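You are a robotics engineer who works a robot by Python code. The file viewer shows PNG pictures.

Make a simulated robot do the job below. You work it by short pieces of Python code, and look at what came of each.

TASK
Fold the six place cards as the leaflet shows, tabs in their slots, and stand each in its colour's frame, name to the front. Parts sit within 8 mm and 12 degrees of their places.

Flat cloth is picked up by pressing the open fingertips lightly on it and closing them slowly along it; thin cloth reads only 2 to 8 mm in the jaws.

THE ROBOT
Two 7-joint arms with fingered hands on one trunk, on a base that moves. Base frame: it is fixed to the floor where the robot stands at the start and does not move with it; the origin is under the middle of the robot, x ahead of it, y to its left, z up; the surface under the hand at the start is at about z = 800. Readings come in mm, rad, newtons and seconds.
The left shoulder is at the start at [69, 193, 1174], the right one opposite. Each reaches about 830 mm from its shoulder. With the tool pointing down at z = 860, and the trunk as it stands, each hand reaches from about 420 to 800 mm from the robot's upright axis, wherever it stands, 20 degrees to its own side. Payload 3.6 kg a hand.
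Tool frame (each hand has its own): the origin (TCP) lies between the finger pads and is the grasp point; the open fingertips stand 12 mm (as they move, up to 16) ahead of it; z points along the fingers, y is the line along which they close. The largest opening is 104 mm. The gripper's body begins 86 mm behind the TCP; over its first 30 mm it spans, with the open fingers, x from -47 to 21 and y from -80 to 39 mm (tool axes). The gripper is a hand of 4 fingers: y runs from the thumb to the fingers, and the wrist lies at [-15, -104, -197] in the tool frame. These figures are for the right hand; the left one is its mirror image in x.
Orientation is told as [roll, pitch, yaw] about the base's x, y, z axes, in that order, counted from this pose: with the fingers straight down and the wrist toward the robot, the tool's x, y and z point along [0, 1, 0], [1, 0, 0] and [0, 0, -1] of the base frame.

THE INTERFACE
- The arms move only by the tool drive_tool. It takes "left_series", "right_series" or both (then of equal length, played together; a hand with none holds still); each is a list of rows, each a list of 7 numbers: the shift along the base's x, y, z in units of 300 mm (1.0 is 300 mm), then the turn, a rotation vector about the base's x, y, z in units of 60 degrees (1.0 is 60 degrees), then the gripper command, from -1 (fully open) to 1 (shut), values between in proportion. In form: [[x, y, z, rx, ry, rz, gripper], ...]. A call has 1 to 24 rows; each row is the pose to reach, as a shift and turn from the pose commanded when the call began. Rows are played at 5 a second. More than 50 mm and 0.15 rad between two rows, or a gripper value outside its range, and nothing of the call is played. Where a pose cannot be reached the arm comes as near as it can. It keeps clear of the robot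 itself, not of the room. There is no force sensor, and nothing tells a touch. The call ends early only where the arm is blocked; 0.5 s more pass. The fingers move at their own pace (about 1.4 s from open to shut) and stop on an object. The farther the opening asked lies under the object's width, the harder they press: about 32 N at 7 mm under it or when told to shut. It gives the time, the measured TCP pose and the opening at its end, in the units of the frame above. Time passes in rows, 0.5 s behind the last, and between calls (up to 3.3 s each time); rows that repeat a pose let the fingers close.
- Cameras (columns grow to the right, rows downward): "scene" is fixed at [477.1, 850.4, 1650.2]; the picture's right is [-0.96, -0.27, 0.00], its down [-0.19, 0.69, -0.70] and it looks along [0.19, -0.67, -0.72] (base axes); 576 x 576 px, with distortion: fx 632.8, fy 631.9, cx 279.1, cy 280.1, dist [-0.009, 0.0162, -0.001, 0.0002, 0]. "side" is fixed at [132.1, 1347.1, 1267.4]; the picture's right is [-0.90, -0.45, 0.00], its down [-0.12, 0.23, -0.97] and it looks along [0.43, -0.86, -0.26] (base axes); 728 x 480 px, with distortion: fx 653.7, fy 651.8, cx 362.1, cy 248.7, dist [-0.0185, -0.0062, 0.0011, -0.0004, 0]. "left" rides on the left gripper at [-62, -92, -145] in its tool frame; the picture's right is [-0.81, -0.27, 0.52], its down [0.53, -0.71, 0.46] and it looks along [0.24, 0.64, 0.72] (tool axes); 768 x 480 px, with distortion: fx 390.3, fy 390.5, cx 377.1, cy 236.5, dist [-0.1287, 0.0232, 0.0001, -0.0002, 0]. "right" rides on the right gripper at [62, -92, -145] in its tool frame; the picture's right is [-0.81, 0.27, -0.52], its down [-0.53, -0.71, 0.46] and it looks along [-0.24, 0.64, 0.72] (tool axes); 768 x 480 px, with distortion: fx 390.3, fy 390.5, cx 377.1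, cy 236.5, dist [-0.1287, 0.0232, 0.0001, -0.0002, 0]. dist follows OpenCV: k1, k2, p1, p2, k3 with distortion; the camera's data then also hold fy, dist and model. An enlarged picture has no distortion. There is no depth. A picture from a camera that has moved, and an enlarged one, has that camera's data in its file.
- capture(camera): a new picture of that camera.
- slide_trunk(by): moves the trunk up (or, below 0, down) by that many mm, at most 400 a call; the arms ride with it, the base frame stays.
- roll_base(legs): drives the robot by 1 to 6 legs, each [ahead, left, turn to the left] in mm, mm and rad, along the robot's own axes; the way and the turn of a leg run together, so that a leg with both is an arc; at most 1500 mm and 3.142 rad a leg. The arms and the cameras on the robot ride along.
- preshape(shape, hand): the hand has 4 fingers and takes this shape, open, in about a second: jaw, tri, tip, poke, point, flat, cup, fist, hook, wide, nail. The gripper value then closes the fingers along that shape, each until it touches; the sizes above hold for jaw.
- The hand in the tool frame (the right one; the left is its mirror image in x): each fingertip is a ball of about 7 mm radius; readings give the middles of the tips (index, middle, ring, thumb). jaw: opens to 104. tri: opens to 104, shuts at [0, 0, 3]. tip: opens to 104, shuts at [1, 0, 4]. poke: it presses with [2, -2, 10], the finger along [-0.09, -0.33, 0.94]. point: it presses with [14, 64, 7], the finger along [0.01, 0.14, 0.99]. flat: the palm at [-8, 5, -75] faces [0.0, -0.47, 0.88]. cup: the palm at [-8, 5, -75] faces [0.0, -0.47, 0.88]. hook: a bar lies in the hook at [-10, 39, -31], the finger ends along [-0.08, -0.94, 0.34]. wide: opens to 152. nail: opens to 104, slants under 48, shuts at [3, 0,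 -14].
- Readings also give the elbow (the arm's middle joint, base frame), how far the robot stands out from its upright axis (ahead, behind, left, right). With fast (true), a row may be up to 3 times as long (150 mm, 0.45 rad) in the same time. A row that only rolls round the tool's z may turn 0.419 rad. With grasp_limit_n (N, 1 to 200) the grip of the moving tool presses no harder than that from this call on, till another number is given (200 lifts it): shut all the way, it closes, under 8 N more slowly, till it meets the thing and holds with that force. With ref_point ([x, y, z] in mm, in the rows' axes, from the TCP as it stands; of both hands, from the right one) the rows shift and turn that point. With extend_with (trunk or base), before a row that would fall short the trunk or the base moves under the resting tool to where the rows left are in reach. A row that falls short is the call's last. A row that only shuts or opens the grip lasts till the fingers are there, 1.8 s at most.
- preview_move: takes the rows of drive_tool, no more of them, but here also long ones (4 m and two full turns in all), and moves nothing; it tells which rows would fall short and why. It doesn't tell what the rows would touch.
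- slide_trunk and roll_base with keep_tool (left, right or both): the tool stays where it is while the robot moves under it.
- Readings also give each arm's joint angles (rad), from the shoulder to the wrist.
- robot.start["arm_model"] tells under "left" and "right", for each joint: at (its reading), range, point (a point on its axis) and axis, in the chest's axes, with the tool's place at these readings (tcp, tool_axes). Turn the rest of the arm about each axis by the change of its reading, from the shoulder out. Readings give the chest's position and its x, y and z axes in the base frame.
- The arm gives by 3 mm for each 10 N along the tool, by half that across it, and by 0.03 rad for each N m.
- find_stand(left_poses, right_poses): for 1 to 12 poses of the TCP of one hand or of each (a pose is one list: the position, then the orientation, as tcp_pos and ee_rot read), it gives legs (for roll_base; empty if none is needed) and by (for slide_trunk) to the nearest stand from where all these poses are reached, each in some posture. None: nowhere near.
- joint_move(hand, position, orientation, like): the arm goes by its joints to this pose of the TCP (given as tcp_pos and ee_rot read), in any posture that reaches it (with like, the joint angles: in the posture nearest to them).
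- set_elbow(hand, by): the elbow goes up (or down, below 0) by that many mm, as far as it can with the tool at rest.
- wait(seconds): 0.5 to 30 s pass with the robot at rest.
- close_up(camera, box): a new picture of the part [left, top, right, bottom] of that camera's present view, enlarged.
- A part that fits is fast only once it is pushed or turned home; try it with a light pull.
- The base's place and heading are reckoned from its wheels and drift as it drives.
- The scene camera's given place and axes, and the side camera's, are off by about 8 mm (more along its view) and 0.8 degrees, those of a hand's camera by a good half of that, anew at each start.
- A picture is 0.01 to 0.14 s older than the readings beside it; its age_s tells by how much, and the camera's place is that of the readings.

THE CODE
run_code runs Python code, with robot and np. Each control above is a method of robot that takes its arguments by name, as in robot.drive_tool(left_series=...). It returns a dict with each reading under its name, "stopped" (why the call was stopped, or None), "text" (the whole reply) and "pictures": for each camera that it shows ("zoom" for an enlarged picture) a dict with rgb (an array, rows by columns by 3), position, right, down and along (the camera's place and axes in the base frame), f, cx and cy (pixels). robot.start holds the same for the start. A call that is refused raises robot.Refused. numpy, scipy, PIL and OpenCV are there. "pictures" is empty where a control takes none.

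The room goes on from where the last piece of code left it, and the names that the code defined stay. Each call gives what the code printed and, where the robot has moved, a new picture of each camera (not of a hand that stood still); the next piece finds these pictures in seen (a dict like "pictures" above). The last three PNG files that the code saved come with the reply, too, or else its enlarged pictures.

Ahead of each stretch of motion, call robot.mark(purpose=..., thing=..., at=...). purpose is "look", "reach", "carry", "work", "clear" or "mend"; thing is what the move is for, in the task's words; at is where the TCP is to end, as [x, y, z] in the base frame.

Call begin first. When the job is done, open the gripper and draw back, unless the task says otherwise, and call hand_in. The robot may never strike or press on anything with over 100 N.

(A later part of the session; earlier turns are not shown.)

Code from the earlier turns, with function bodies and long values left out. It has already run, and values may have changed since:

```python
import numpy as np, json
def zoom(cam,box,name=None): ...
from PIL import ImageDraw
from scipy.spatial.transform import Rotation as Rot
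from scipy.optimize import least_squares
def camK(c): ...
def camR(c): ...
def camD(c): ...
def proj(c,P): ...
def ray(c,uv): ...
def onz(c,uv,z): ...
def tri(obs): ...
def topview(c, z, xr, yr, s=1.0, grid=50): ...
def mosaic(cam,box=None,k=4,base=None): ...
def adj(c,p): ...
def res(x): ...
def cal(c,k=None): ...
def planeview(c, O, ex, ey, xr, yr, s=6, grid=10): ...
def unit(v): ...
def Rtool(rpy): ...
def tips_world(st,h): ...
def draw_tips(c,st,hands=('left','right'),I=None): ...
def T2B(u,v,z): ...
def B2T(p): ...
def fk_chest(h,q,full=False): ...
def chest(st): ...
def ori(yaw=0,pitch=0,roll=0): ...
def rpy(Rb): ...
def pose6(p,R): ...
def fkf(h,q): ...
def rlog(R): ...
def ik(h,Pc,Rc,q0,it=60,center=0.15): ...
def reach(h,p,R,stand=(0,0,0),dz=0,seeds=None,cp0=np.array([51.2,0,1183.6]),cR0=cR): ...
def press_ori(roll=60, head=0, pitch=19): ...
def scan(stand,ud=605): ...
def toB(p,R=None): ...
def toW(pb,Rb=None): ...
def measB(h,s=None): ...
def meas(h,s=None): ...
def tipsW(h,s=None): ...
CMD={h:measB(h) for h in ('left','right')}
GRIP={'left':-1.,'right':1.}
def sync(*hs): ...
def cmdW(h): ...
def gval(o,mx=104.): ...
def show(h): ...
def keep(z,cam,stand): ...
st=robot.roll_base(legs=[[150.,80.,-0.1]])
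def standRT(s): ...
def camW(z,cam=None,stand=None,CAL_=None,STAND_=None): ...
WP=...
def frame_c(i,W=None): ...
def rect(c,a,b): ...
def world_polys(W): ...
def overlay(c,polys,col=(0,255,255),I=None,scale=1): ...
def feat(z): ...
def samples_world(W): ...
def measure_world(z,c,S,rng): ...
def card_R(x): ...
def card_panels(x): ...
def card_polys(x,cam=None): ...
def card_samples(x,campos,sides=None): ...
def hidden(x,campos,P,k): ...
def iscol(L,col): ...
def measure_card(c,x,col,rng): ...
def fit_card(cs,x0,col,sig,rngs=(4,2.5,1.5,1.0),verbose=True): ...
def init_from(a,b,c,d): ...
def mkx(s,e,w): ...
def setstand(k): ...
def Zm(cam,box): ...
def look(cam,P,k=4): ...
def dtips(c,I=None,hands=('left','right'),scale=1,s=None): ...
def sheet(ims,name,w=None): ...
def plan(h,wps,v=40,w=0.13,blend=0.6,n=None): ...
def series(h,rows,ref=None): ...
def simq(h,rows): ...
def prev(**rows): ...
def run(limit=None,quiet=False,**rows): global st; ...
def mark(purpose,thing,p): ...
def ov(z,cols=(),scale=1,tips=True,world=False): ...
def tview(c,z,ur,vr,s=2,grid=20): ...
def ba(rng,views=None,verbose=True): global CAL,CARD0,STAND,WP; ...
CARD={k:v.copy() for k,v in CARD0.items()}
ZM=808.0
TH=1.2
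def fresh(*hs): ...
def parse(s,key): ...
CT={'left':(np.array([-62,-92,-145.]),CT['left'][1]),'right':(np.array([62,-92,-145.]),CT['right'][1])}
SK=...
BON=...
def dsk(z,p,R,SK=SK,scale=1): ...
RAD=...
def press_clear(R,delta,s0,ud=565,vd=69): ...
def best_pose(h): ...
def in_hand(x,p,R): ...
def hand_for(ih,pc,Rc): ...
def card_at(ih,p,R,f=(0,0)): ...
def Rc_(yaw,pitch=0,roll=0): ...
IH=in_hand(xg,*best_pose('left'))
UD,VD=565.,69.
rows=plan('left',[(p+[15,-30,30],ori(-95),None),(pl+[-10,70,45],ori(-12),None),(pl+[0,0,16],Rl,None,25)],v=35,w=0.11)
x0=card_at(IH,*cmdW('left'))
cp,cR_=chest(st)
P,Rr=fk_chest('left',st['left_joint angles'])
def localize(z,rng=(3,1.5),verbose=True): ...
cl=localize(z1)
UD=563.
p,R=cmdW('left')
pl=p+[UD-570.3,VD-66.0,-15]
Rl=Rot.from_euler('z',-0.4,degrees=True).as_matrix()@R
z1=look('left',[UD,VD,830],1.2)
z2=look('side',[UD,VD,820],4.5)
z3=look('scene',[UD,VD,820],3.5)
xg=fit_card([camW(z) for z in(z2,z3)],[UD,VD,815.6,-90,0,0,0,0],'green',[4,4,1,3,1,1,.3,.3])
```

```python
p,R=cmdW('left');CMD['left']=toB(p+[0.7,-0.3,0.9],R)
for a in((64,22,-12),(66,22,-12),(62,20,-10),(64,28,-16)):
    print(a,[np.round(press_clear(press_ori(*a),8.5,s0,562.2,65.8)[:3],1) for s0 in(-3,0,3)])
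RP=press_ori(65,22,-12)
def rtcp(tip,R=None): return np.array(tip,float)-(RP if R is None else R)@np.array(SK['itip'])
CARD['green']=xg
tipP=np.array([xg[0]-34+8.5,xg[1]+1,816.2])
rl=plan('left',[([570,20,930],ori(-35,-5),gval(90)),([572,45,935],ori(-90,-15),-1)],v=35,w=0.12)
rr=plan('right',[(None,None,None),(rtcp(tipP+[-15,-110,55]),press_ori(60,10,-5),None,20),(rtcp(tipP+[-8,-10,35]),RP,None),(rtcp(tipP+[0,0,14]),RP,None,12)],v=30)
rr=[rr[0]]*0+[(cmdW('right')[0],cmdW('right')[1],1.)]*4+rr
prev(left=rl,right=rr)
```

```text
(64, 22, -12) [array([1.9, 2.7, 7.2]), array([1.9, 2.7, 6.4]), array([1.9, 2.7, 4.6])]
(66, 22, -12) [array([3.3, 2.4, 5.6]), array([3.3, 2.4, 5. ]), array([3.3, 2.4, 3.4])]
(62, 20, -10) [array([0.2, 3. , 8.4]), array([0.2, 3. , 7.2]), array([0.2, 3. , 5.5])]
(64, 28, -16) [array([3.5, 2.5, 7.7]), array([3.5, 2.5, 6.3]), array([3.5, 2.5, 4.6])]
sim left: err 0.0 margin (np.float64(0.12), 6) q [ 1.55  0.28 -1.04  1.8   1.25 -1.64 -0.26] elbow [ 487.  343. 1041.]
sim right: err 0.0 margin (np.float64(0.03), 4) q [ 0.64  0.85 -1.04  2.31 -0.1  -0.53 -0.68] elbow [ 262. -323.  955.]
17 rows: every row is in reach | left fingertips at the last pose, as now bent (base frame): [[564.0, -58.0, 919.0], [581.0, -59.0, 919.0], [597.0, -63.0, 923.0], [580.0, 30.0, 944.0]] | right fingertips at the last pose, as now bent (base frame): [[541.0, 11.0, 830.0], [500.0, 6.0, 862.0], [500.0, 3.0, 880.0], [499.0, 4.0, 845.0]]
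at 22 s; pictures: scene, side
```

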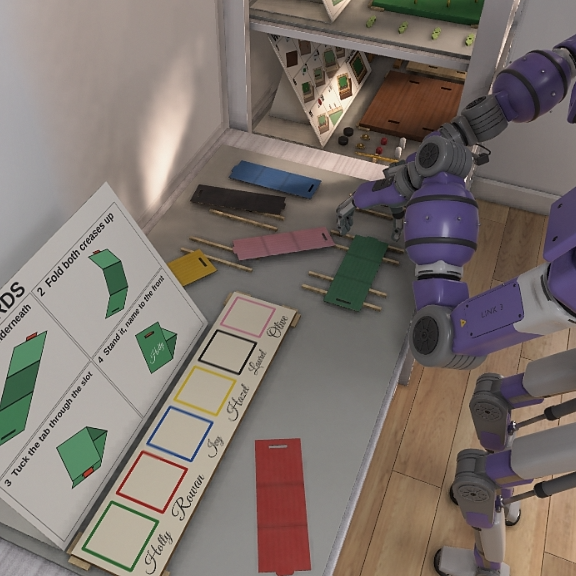

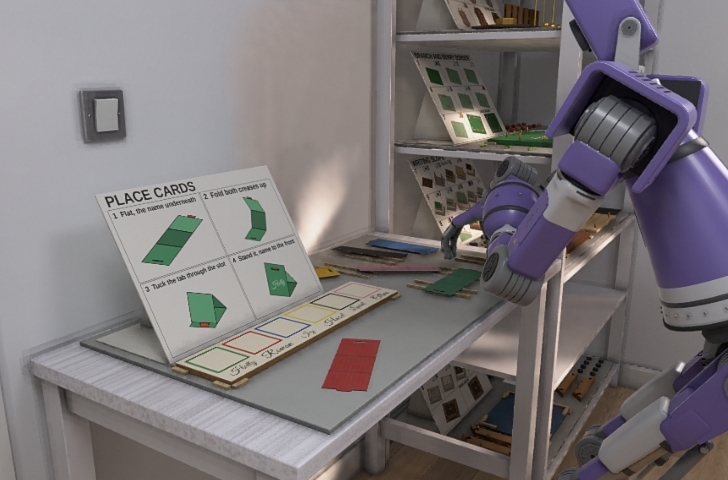

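```python
def jaw_sk(o,h='left'):
    m=-1 if h=='left' else 1;y=7+o/2;S={}
    for n,xt,xm,ym,zt in(('i',5.8,11,31,3.8),('m',-10.8,-10,36,4.4),('r',-27.6,-33,32,0.7)):
        M=np.array([m*xm,ym,-79.]);T=np.array([m*xt,y,zt]);d=unit(T-M);out=np.array([0,d[2],-d[1]])
        S[n+'mcp']=M;S[n+'tip']=T;S[n+'pip']=M+0.54*(T-M)+(9 if n=='m' else 7)*out;S[n+'dip']=M+0.83*(T-M)+4*out
    f=1-o/104;S['tcmc']=np.array([0,-45,-100.]);S['ttip']=np.array([0,-y,2.7]);S['tip']=np.array([0,-y-1-10*f,-14+3*f]);S['tmcp']=np.array([0,-56+17*f,-45+5*f])
    return S
def spheres(S,h):
    m=-1 if h=='left' else 1;o=[]
    for a,b in BON:
        for f in(0,.5,1): o.append(np.r_[np.array(S[a])*(1-f)+np.array(S[b])*f,RAD[a]*(1-f)+RAD[b]*f])
    o+=[[m*62,-92,-150,24],[-m*15,-104,-197,65],[-m*15,-70,-152,45],[-m*12,5,-100,28],[-m*12,-30,-120,35],[-m*30,15,-92,18],[m*8,15,-92,18]]
    return np.array(o)
SHAPE={'left':'jaw','right':'poke'}
def hand_sph(h,p,R,g):
    s=spheres(SK if SHAPE[h]=='poke' else jaw_sk(52*(1-g),h),h);return p+s[:,:3]@R.T,s[:,3]
def gap(rl=None,rr=None):
    rl=rl or [(*cmdW('left'),GRIP['left'])];rr=rr or [(*cmdW('right'),GRIP['right'])];n=max(len(rl),len(rr));out=[]
    for i in range(n):
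        A,ra=hand_sph('left',*rl[min(i,len(rl)-1)]);B,rb=hand_sph('right',*rr[min(i,len(rr)-1)])
        out.append(int((np.linalg.norm(A[:,None]-B[None],axis=2)-ra[:,None]-rb[None]).min()))
    return out
g=gap(rl,rr);print(g)
if min(g)>12:
    mark('reach','green place card (middle panel)',rtcp(tipP))
    run(left=rl,right=rr);fresh();show('left');show('right');print(tipsW('right')[0],st['right_fingertips'])
    z1=look('left',[UD,VD,830],1.3);z2=look('side',[UD-20,VD,830],5);z3=look('right',tipP,2)
    sheet([ov(z1,[xg],world=True),ov(z2,[xg])],'a.png');sheet([ov(z3,[xg],world=True)],'b.png')
```

```text
[36, 55, 68, 70, 71, 67, 60, 57, 58, 62, 63, 63, 66, 67, 71, 75, 76]
left tcp [573.5  44.7 932.9] dev [ 1.5 -0.3 -2.1] [-0.05 -0.39  0.  ] open 99.6 q [1.51, 0.255, -0.983, 1.796, 1.203, -1.688, -0.279]
right tcp [533.1  67.5 834. ] dev [-2.1  1.4  0.1] [ 0.18 -0.03 -0.02] open 0.1 q [0.641, 0.846, -1.037, 2.314, -0.091, -0.532, -0.689]
left tcp [572.9  43.7 932.9] dev [ 0.9 -1.3 -2.1] [-0.29 -0.37 -0.02] open 99.6 q [1.51, 0.255, -0.983, 1.796, 1.203, -1.688, -0.279]
right tcp [533.9  69.1 833.6] dev [-1.3  3.  -0.2] [ 0.04  0.01 -0.  ] open 0.1 q [0.641, 0.846, -1.037, 2.314, -0.091, -0.532, -0.689]
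[535.43  69.79 829.96] [[2.6, 0.7, 3.0], [-9.0, -2.4, -47.0], [-25.1, -7.1, -56.0], [6.8, -3.1, -41.3]]
at 26 s; pictures: scene, right, left, side, a.png, b.png
```

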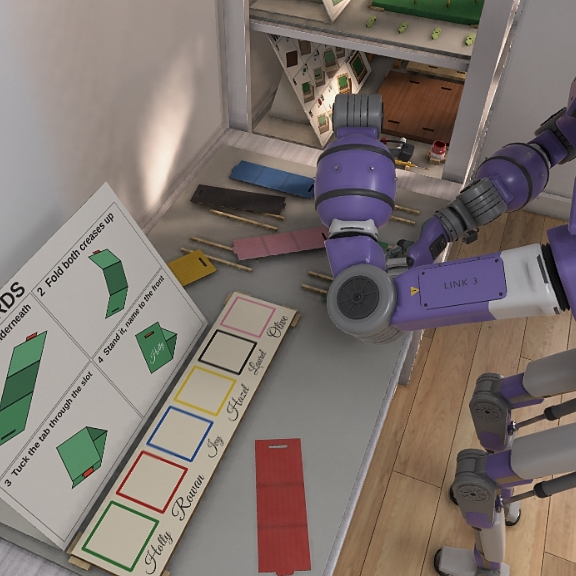

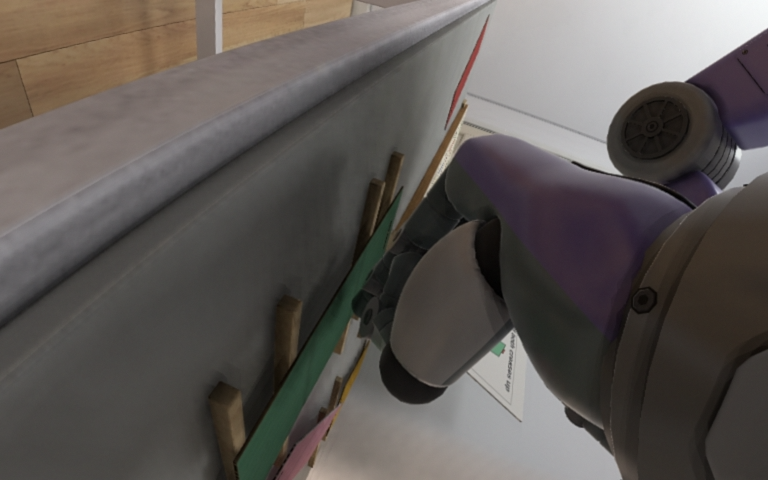

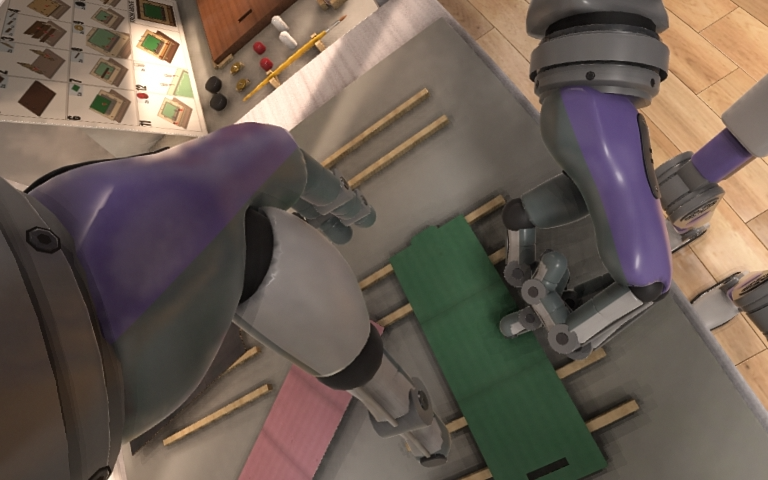

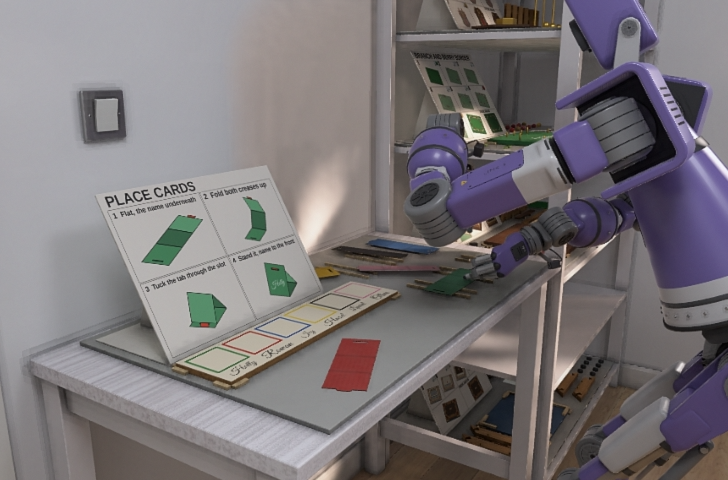

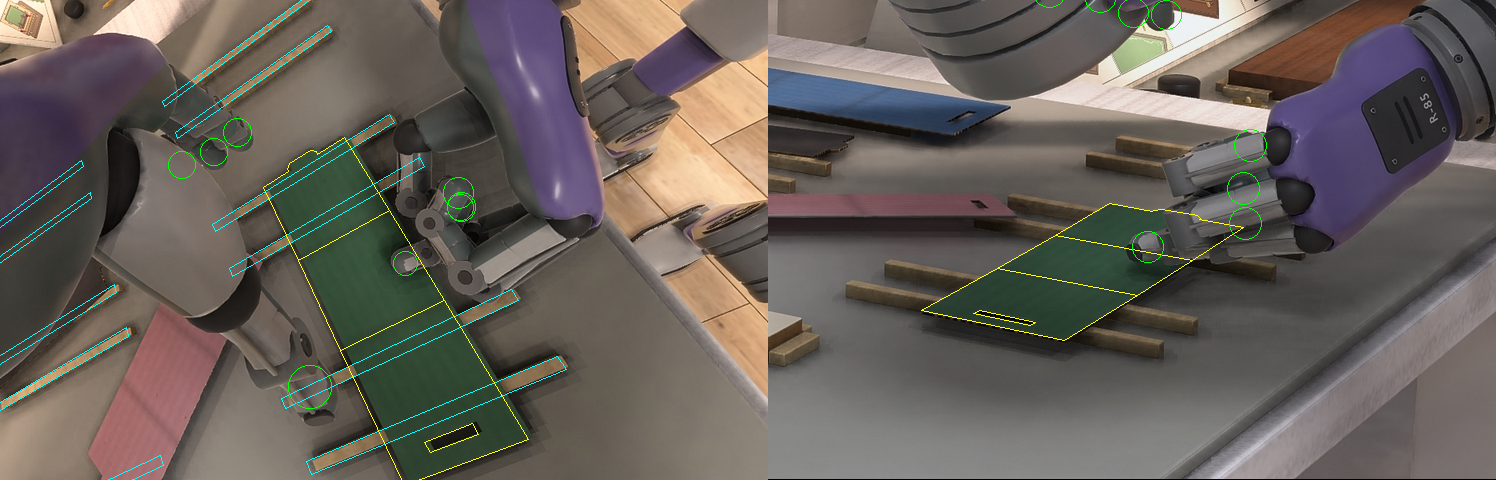

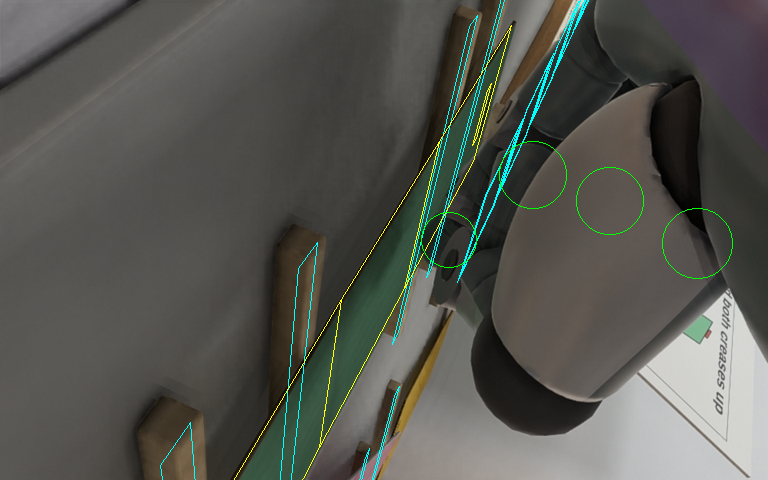

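```python
p,R=cmdW('right');CMD['right']=toB(p+[-1.5,2.0,0],R)
tipP=np.array([537,66.5,816.2])
mark('work','green place card (fold both creases up)',rtcp(tipP))
run(right=plan('right',[(rtcp(tipP+[0,0,8]),RP,None,4),(rtcp(tipP),RP,None,2)]));fresh();show('right');print(tipsW('right')[0],st['right_fingertips'])
z1=look('left',[UD,VD,830],1.5);z2=look('side',[UD-10,VD,830],5);z3=look('right',tipP,2)
cl=localize(z1)
best=None
for f in((5,5),(20,15),(35,28)):
    x=fit_card([cl,camW(z2)],[xg[0],xg[1],815.6-f[0]/5,-90,0,0,*f],'green',[2,3,3,2,5,2,10,10],rngs=(6,4,2,1))
sheet([ov(z1,[x]),ov(z2,[x])],'a.png');sheet([ov(z3,[])],'b.png')
```

```text
right tcp [536.2  64.8 820.7] dev [ 0.7 -1.   0.8] [ 0.28 -0.24  0.12] open 0.1 q [0.621, 0.843, -1.03, 2.272, -0.11, -0.483, -0.684]
right tcp [537.2  64.1 821.4] dev [ 1.7 -1.7  1.6] [ 0.3  -0.15  0.1 ] open 0.1 q [0.621, 0.843, -1.03, 2.272, -0.11, -0.483, -0.684]
[539.32  63.88 818.47] [[1.9, -0.4, 3.1], [-9.0, -2.4, -47.0], [-25.1, -7.1, -56.0], [6.8, -3.1, -41.3]]
localize left 62 [ 1.3 -0.2  0.5] [-0.19 -0.08  0.1 ]
green [562.87  65.63 810.53 -90.16   3.68   0.14  13.26  31.93] n [81, 29] inl 0.95 sd [0.08 0.11 0.13 0.07 0.34 0.18 1.05 0.63]
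green [562.87  65.64 810.53 -90.16   3.66   0.13  13.37  31.89] n [81, 29] inl 0.95 sd [0.08 0.11 0.13 0.07 0.34 0.18 1.06 0.63]
green [562.12  66.61 814.31 -89.96   7.15  -0.86  21.03  33.54] n [73, 24] inl 0.88 sd [0.11 0.18 0.19 0.08 0.67 0.32 0.99 1.12]
at 28 s; pictures: scene, right, side, a.png, b.png
```

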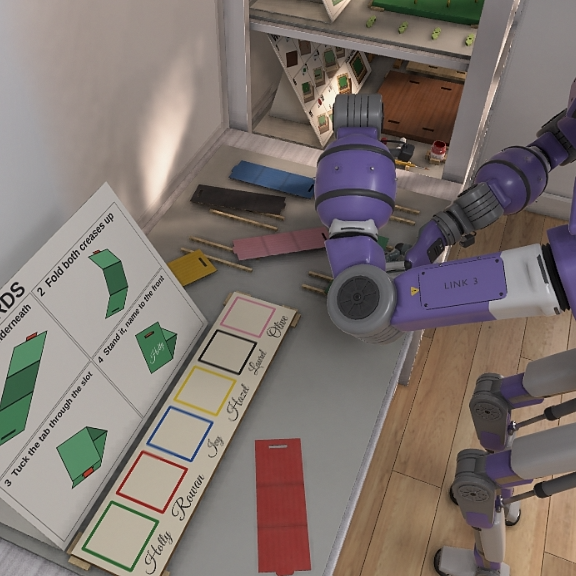

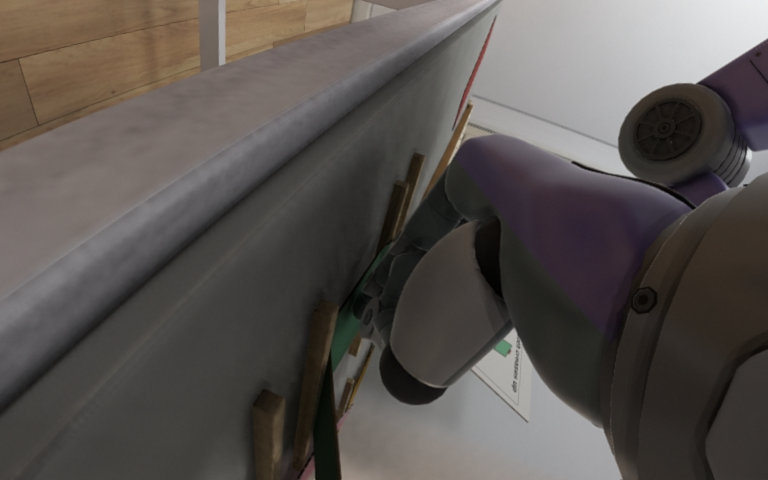

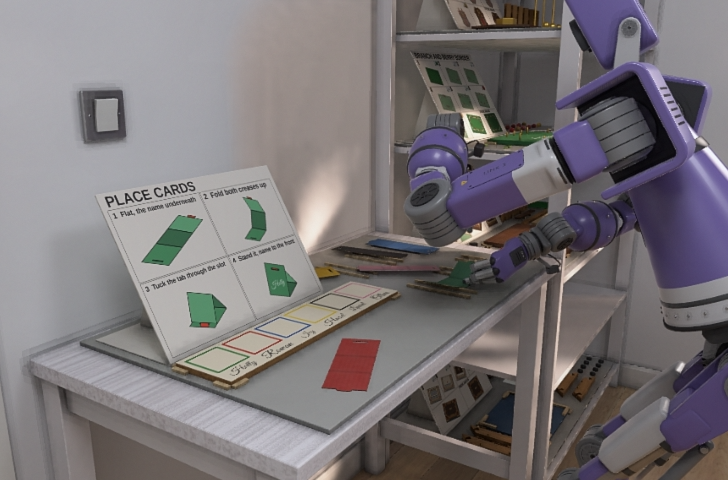

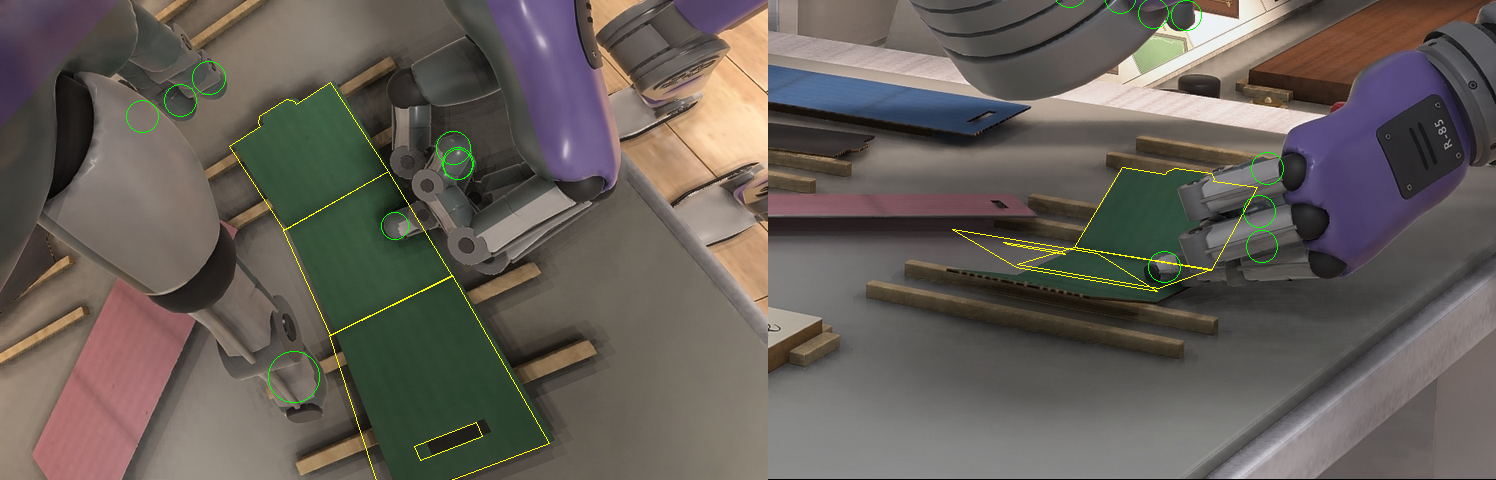

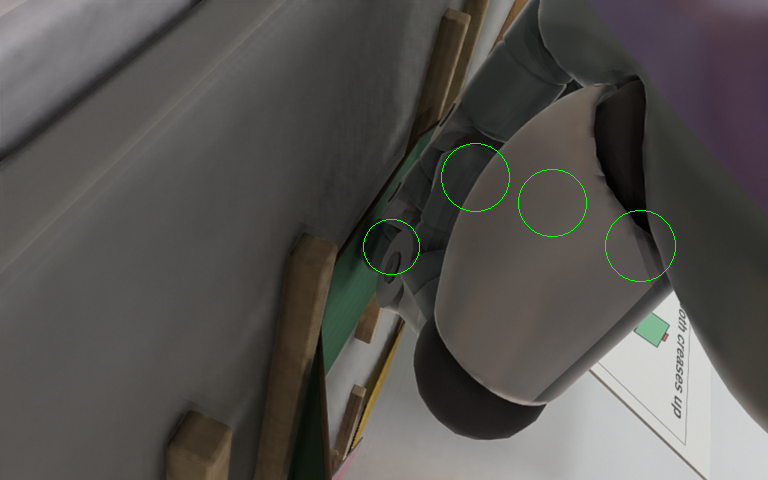

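```python
tipP=np.array([537,67.5,812.7])
run(right=plan('right',[(rtcp(tipP),RP,None,2)]));fresh();show('right');print(tipsW('right')[0],st['right_fingertips'])
z1=look('left',[UD,VD,830],1.5);z2=look('side',[UD-10,VD,830],5);z3=look('right',tipP,2)
cl=localize(z1)
for f in((25,30),(38,28)):
    x=fit_card([cl,camW(z2)],[xg[0],xg[1],809,-90,0,0,*f],'green',[2,3,1,2,2,1,10,10],rngs=(6,4,2,1))
sheet([ov(z1,[x]),ov(z2,[x])],'a.png');sheet([ov(z3,[])],'b.png')
```

```text
right tcp [537.9  65.9 818.7] dev [ 2.4 -0.9  2.3] [ 0.28 -0.24  0.12] open 0.1 q [0.621, 0.834, -1.031, 2.262, -0.113, -0.48, -0.686]
right tcp [538.4  65.7 819.5] dev [ 2.9 -1.1  3.1] [ 0.21 -0.21  0.14] open 0.1 q [0.621, 0.834, -1.031, 2.262, -0.113, -0.48, -0.686]
[540.94  65.   816.87] [[1.5, -1.0, 3.3], [-9.0, -2.4, -47.0], [-25.1, -7.1, -56.0], [6.8, -3.1, -41.3]]
localize left 58 [ 1.4 -0.   0.4] [-0.13 -0.07  0.07]
green [563.06  66.08 808.7  -89.85   0.6   -0.24  37.44  28.21] n [85, 57] inl 0.97 sd [0.08 0.15 0.17 0.06 0.44 0.15 0.62 0.89]
green [563.07  66.06 808.69 -89.85   0.62  -0.19  37.37  28.25] n [85, 57] inl 0.97 sd [0.07 0.14 0.17 0.06 0.44 0.15 0.61 0.89]
at 29 s; pictures: scene, side, a.png, b.png
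```

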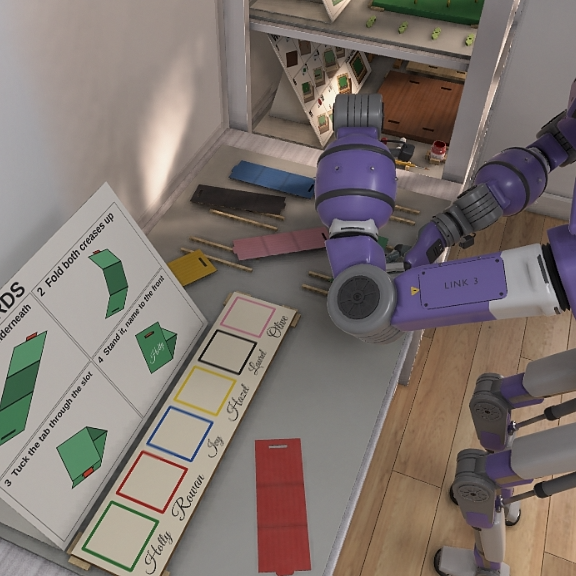

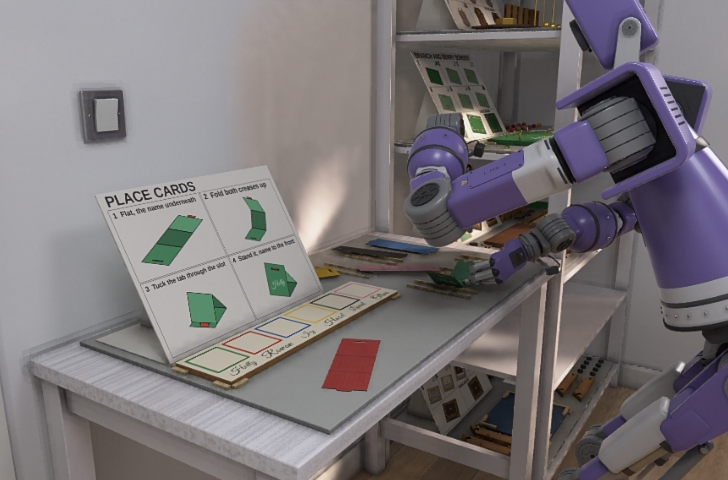

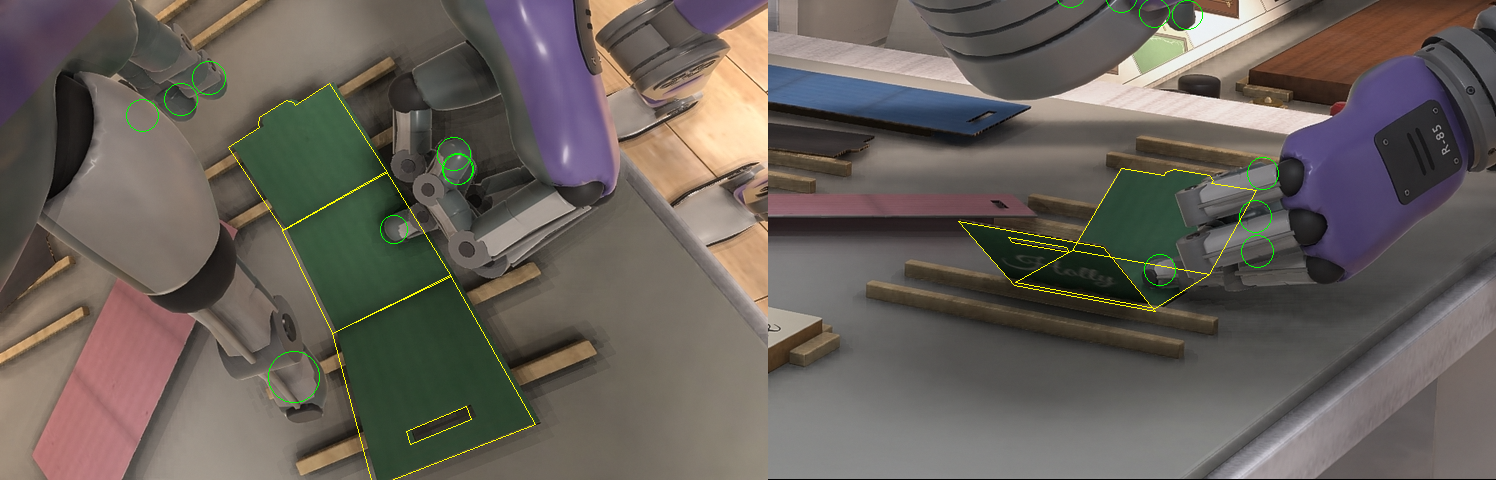

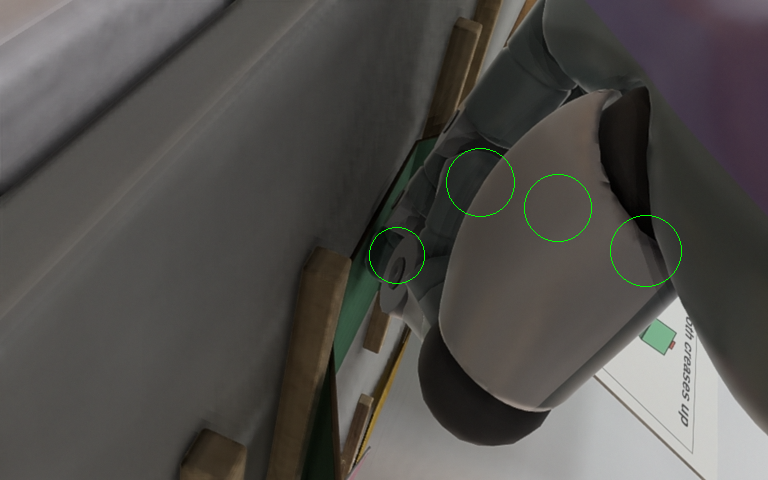

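```python
CARD['green']=xg=x
za=look('left',[520,70,840],3.5);zb=look('side',[520,70,840],6)
pR,RR=meas('right')
ca=adj(camW(za),np.zeros(6));
for k in('position','right','down','along'): ca[k]=cl[k]
def dsk2(c,p,R,SK):
    I=overlay(c,[]);d=ImageDraw.Draw(I);uv={k:proj(c,p+R@np.array(v))[0] for k,v in SK.items()}
    for a,b in BON:d.line([tuple(uv[a]),tuple(uv[b])],fill=(0,255,0))
    for k,(u,v) in uv.items(): d.text((u+3,v),k,fill=(255,255,0))
    return I
sheet([dsk2(ca,pR,RR,SK),dsk2(camW(zb),pR,RR,SK)],'a.png')
for k in('itip','idip','ipip','mpip','mdip','rpip','rdip','tip','tmcp'):print(k,(pR+RR@np.array(SK[k])).round(1))
```

```text
itip [539.9  66.5 815.9]
idip [525.3  70.3 819.3]
ipip [501.7  76.4 825.6]
mpip [512.7  94.1 838.8]
mdip [515.3  67.1 840.1]
rpip [517.6  90.6 858.2]
rdip [515.7  63.7 859.3]
tip [516.1  44.1 821.7]
tmcp [501.1  15.9 837.4]
at 29 s; pictures: a.png
```

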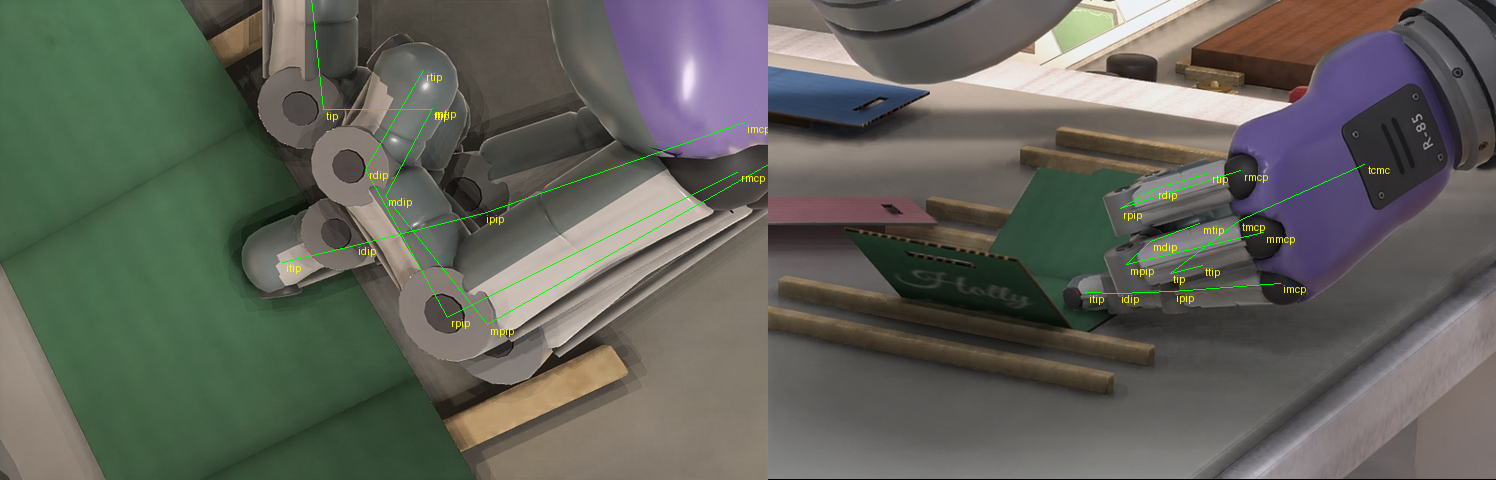

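```python
RP=press_ori(71,22,-12)
tipP=tipP+[-1.0,0,0]
print(np.round(press_clear(RP,10,0,563,66)[:3],1))
rr=plan('right',[(rtcp(tipP),RP,None,5)])
RB=7.5
def c2w(x,s,z,du=0.):
    R=card_R([0,0,0,x[3],0,0]);return np.array([x[0],x[1],ZM+TH/2])+R@[s,du,z]
def Lori(x,pi): return ori(x[3],pi)
def onface(side,th,rho,r=RB+0.6):
    t=np.radians(th);return np.array([side*(30+rho*np.cos(t)+r*np.sin(t)),rho*np.sin(t)-r*np.cos(t)])
DU=-3.
def by_fingers(x,F,pi,o=104.):
    R=Lori(x,pi);return (c2w(x,F[0],F[1],DU)-R@[0,7+o/2,4.0],R,gval(o))
def by_thumb(x,T,pi,o=104.):
    R=Lori(x,pi);return (c2w(x,T[0],T[1],DU)-R@[0,-7-o/2,2.7],R,gval(o))
x=CARD['green'];t0=x[7]
tipS=30+63*np.cos(np.radians(t0))
w=[by_fingers(x,(tipS+16,62),-28)+(30,),by_fingers(x,(tipS+13,25),-30)+(15,),by_fingers(x,(tipS+3,21),-30)+(8,)]
for th,rho,pi in((38,57,-30),(52,56,-29),(68,54,-27),(85,50,-23),(102,46,-17),(114,43,-11),(121,41,-6)):
    w.append(by_fingers(x,onface(1,th,rho),pi)+(9,))
w.append(by_fingers(x,onface(1,122,40),2)+(9,))
rl=plan('left',w,v=25,w=0.08)
def to2d(x,P): 
    q=(np.atleast_2d(P)-[x[0],x[1],ZM+TH/2])@card_R([0,0,0,x[3],0,0]);return q[:,[0,2]]
for p,R,g in rl:
    S=jaw_sk(52*(1-g));print(to2d(x,[p+R@S['itip'],p+R@S['ttip']]).round().ravel(),end=' ')
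print();print(gap(rl,rr));prev(left=rl,right=rr)
```

```text
[4.2 1.  0.8]
[ 79. 104. -34. 138.] [ 87.  90. -24. 131.] [ 95.  75. -12. 124.] [100.  59.  -3. 115.] [100.  44.  -3. 102.] [98. 30. -4. 89.] [93. 23. -9. 83.] [ 86.  24. -16.  84.] [ 79.  30. -22.  89.] [ 73.  36. -29.  95.] [ 67.  42. -37.  99.] [ 59.  46. -45. 101.] [ 51.  48. -55. 100.] [ 44.  49. -64.  96.] [ 37.  48. -73.  91.] [ 30.  47. -82.  84.] [ 25.  45. -90.  75.] [ 20.  42. -96.  65.] [  17.   40. -100.   54.] [  16.   39. -102.   45.] [  16.   39. -102.   37.] [  16.   38. -102.   35.] 
[87, 79, 72, 67, 59, 49, 45, 45, 46, 45, 45, 45, 45, 44, 41, 38, 35, 32, 30, 29, 28, 28]
sim left: err 0.0 margin (np.float64(0.32), 6) q [ 1.44  0.72 -1.23  1.92  1.46 -1.04 -0.55] elbow [ 420.  465. 1037.]
sim right: err 0.0 margin (np.float64(0.26), 4) q [ 0.49  0.79 -0.94  2.21 -0.28 -0.35 -0.67] elbow [ 227. -311.  938.]
22 rows: every row is in reach | left fingertips at the last pose, as now bent (base frame): [[557.0, -9.0, 847.0], [574.0, -11.0, 846.0], [591.0, -12.0, 850.0], [576.0, 108.0, 845.0]] | right fingertips at the last pose, as now bent (base frame): [[542.0, 7.0, 814.0], [498.0, 4.0, 840.0], [496.0, 1.0, 858.0], [499.0, 3.0, 823.0]]
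at 29 s; pictures: scene, side
```

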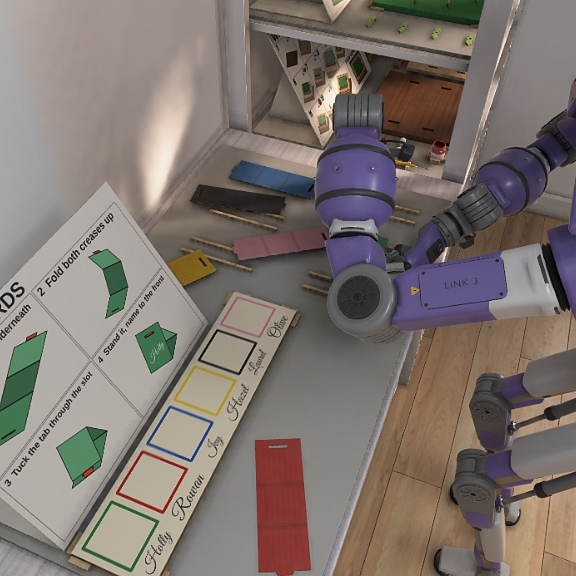

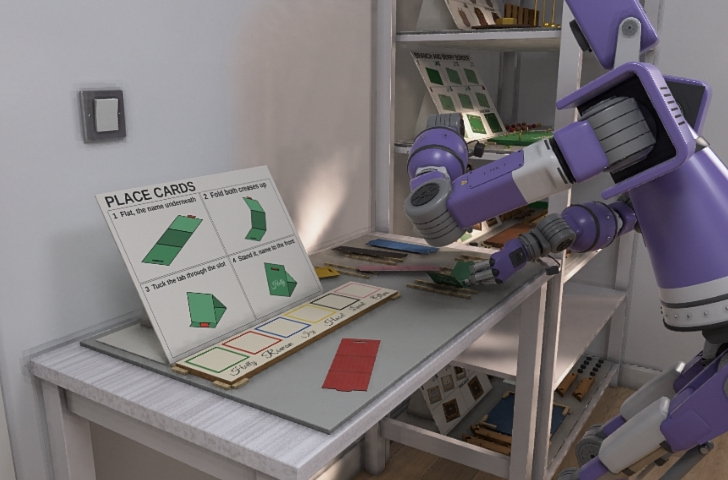

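```python
RP=press_ori(70,22,-12);rr=plan('right',[(rtcp(tipP),RP,None,5)])
mark('work','green place card (fold the tab panel up)',rl[-1][0])
run(left=rl[:11],right=rr);fresh();print(tipsW('right')[0],st['right_fingertips'][0],to2d(x,tipsW('left')))
def obs(x0,col,sig,tries=None,cams_=('left','side'),name='a.png',k=1.5):
    zs=[look(c,[x0[0],x0[1],835],{'left':k,'side':5.5,'scene':4.5,'right':2}[c]) for c in cams_]
    cs=[localize(z,verbose=False) if z['cam'] in('left','right') else camW(z) for z in zs]
    for f in tries or [x0[6:8]]:
        xx=fit_card(cs,np.r_[x0[:6],f],col,sig,rngs=(5,3,2,1))
    sheet([dtips(c,overlay(c,card_polys(xx,c),(255,255,0))) for c in cs],name);return xx,zs,cs
x1,zs,cs=obs(np.r_[x[:6],37.4,56],'green',[1,1,.5,1,1,1,3,8])
```

```text
left tcp [559.7  47.6 882.6] dev [-0.5 -1.9  0.8] [ 0.02 -0.05  0.05] open 99.3 q [1.607, 0.211, -1.265, 1.712, 1.182, -1.669, -0.185]
right tcp [534.2  65.5 818.8] dev [ 0.  -1.2  2.6] [-0.16 -0.04  0.08] open 0.1 q [0.513, 0.81, -0.958, 2.232, -0.248, -0.375, -0.674]
[537.79  66.01 815.83] [2.2, 0.5, 3.0] [[ 68.05  42.71]
 [ 69.2   41.6 ]
 [ 71.63  45.61]
 [-33.55 100.8 ]]
green [563.04  66.49 808.89 -90.07   0.03   0.15  39.32  58.78] n [59, 61] inl 0.87 sd [0.09 0.16 0.09 0.07 0.27 0.15 0.46 0.47]
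at 32 s; pictures: scene, right, left, side, a.png
```

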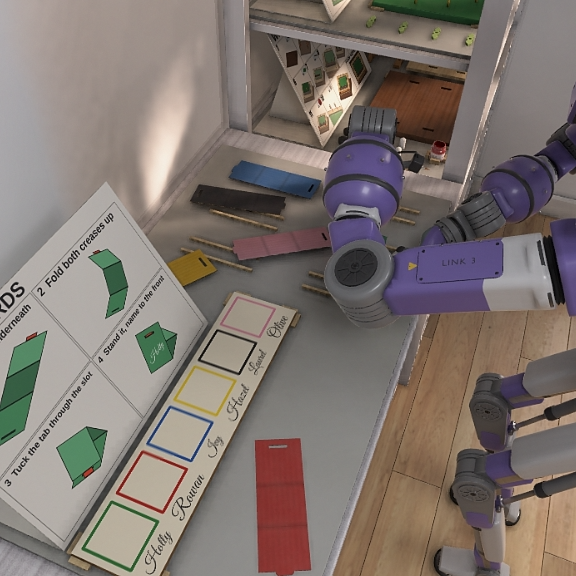

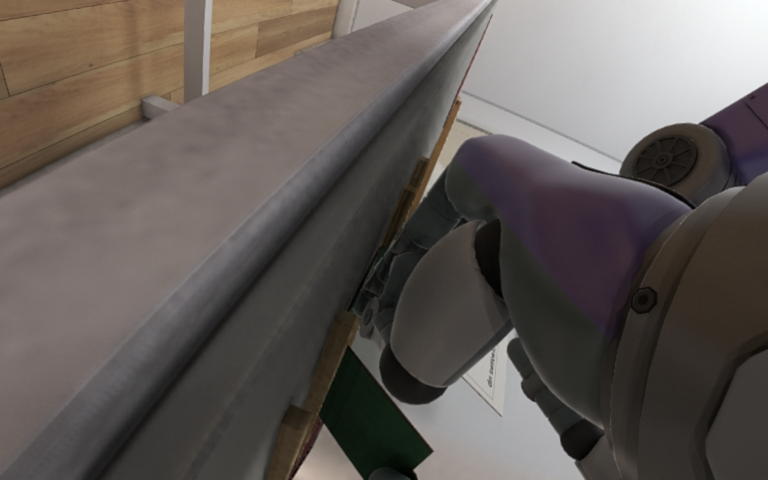

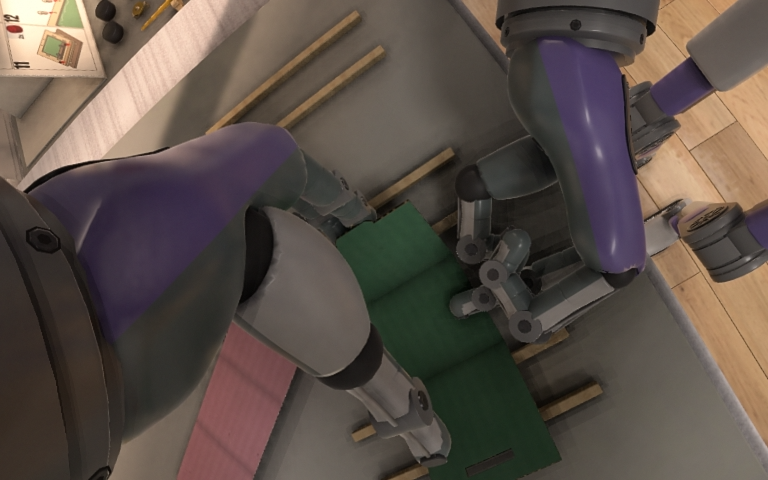

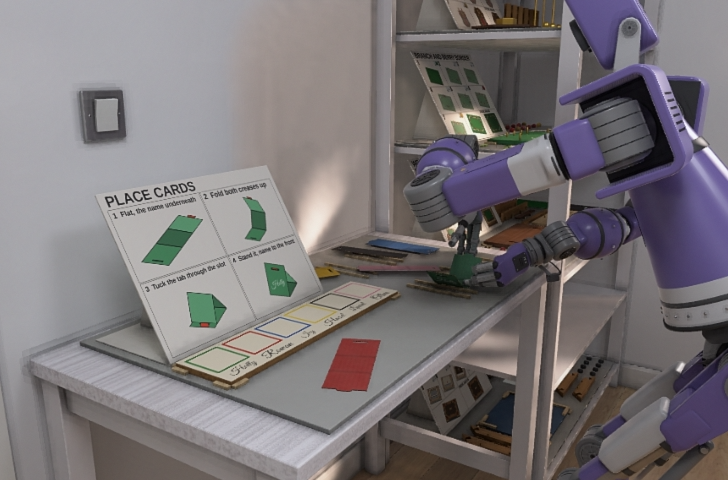

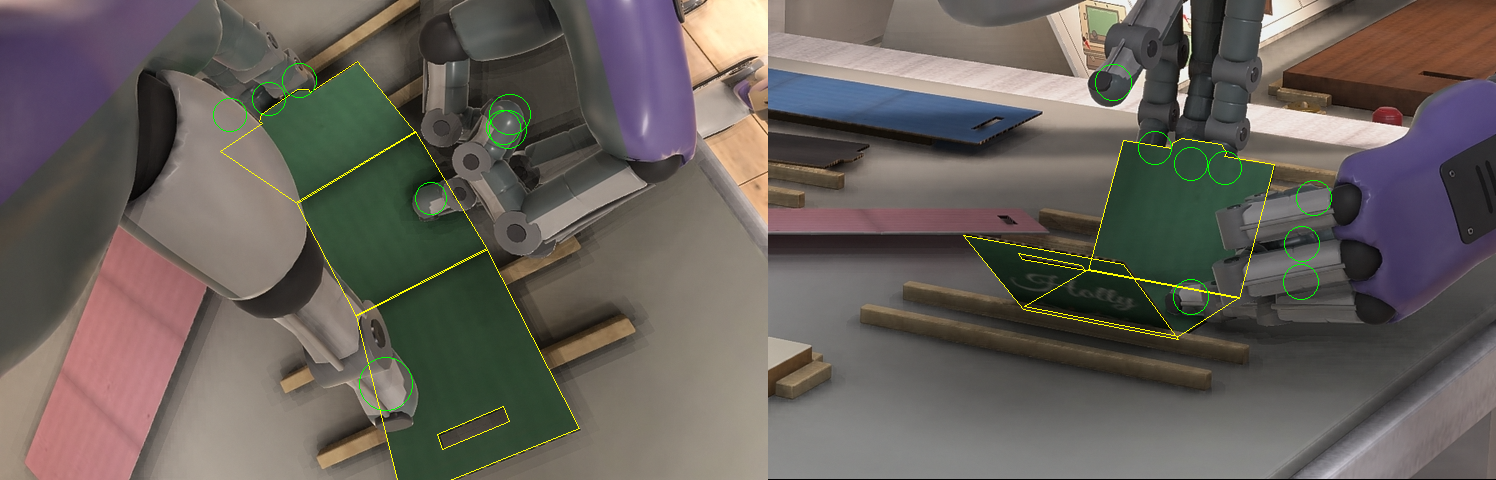

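```python
print(st['left_fingertips'])
run(left=rl[11:]);fresh();print(st['left_fingertips'],to2d(x1,tipsW('left')))
x1,zs,cs=obs(np.r_[x1[:6],39,122],'green',[1,1,.5,1,1,1,3,8],k=1.7)
```

```text
[[-5.7, 57.5, 3.6], [10.3, 59.0, 4.1], [27.9, 59.2, -0.5], [0.2, -59.5, 0.5]]
left tcp [559.1 108.5 847.9] dev [-0.8 -1.  -0.9] [ 0.05  0.   -0.27] open 98.1 q [1.279, 0.667, -1.026, 1.92, 1.374, -1.176, -0.578]
[[-6.1, 59.6, 2.6], [10.3, 59.0, 4.1], [27.9, 59.2, -0.5], [0.2, -59.5, 0.5]] [[  17.43   40.24]
 [  16.9    38.75]
 [  16.93   43.4 ]
 [-101.66   37.87]]
green [562.5   67.45 808.97 -89.84  -0.59  -0.85  40.25 120.41] n [40, 8] inl 0.92 sd [0.11 0.36 0.33 0.15 0.76 0.23 0.95 0.46]
at 35 s; pictures: scene, left, side, a.png
```

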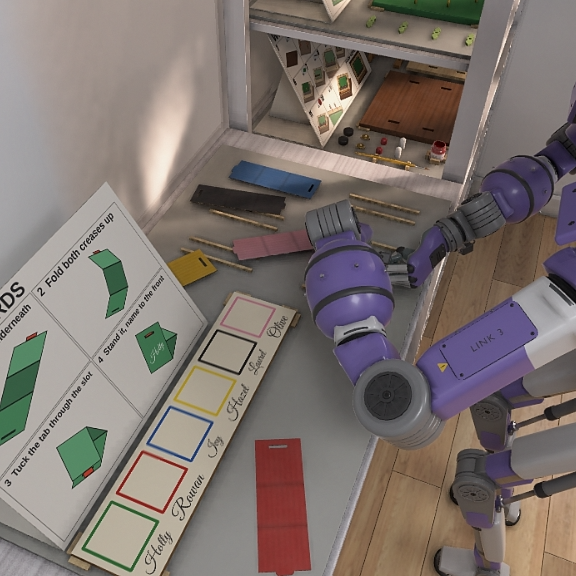

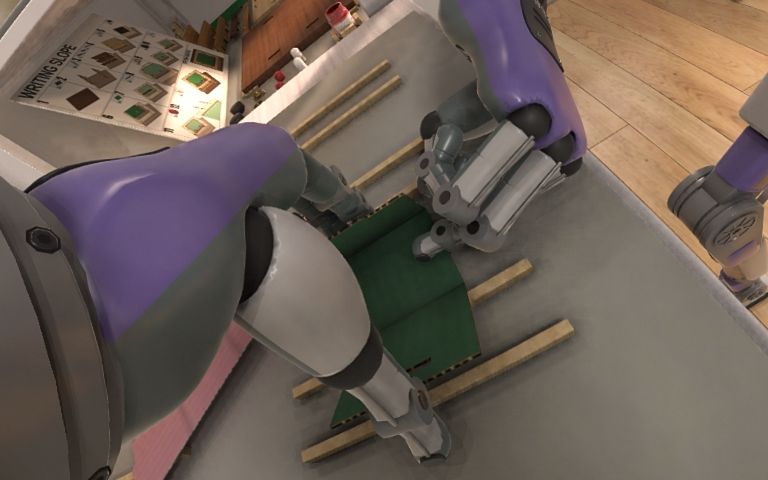

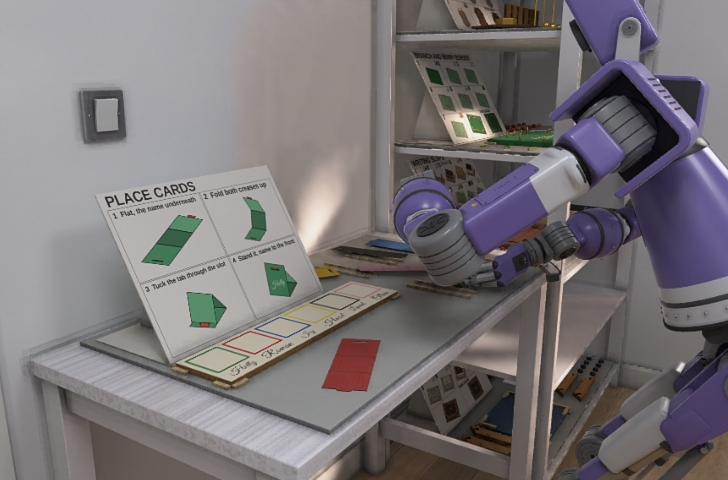

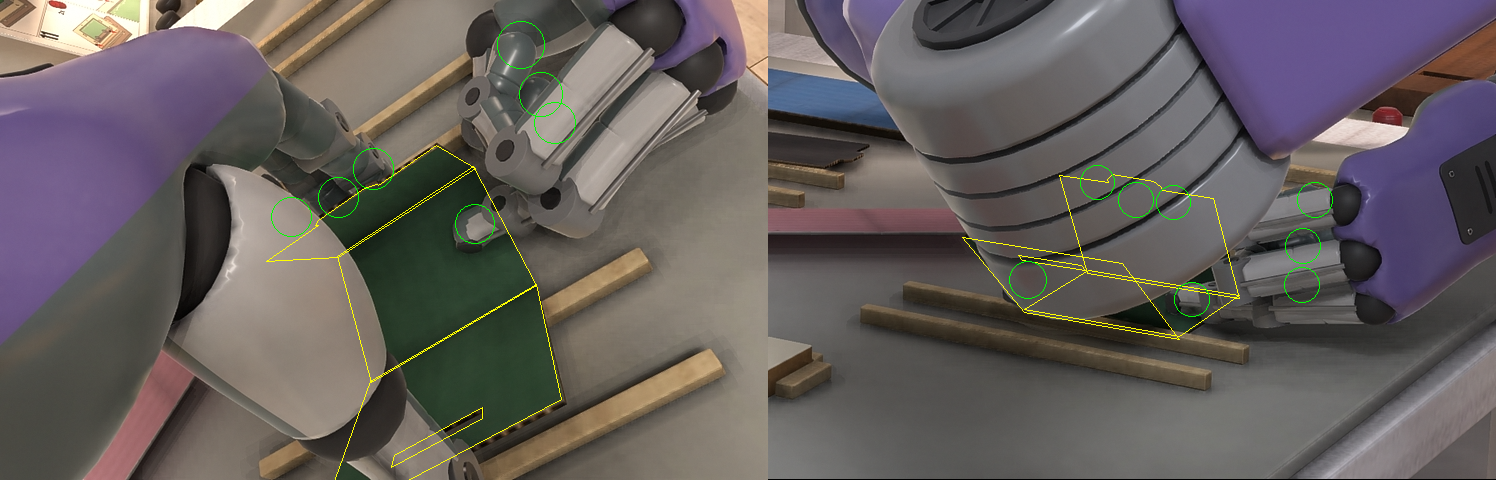

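```python
x=x1.copy();x[0]=563;x[1]=66.9;x[3]=-90
def endS(th): return np.array([-30-72*np.cos(np.radians(th)),72*np.sin(np.radians(th))])
w=[by_thumb(x,endS(40)+[-9,-11],4)+(6,),by_thumb(x,endS(48)+[-8,-9],6)+(8,),by_thumb(x,endS(58)+[-8,-9],6)+(9,),by_thumb(x,onface(-1,75,57),3)+(12,),by_thumb(x,onface(-1,92,50),0)+(12,)]
rl=plan('left',w,v=25,w=0.08)
for p,R,g in rl:
    S=jaw_sk(52*(1-g));print(to2d(x,[p+R@S['itip'],p+R@S['ttip']]).round().ravel(),end=' ')
print(gap(rl))
mark('work','green place card (fold the slot panel up)',rl[-1][0])
run(left=rl);fresh();print(to2d(x,tipsW('left')))
x1,zs,cs=obs(np.r_[x[:6],92,100],'green',[1,1,.5,1,1,1,8,10],tries=[(92,90),(92,110),(92,100)],k=1.7)
```

```text
[  18.   39. -100.   35.] [ 22.  42. -96.  36.] [ 27.  48. -91.  39.] [ 32.  55. -86.  45.] [ 38.  61. -79.  50.] [ 48.  62. -70.  52.] [ 59.  59. -59.  53.] [ 70.  55. -48.  52.] [ 79.  50. -39.  51.] [ 82.  49. -36.  50.] [29, 31, 34, 38, 43, 49, 42, 36, 33, 32]
left tcp [559.7  45.5 861. ] dev [-0.3  1.3 -0.6] [-0.   -0.4  -0.01] open 100.4 q [1.36, 0.476, -1.093, 1.873, 1.255, -1.234, -0.414]
[[ 76.76  48.57]
 [ 82.15  48.19]
 [ 82.41  52.88]
 [-41.63  52.59]]
green [562.89  64.69 810.28 -90.64  -0.26   2.86  91.47  84.39] n [34, 17] inl 0.8 sd [0.16 0.3  0.36 0.19 0.73 0.19 0.9  1.7 ]
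green [562.54  66.26 809.11 -90.24  -1.33   0.    99.79  92.32] n [46, 15] inl 0.9 sd [0.12 0.23 0.32 0.13 0.91 0.21 1.1  1.84]
green [562.9   64.57 810.37 -90.66  -0.19   2.9   91.28  88.5 ] n [33, 15] inl 0.83 sd [0.16 0.33 0.34 0.2  1.03 0.21 1.21 2.14]
at 37 s; pictures: scene, left, side, a.png
```

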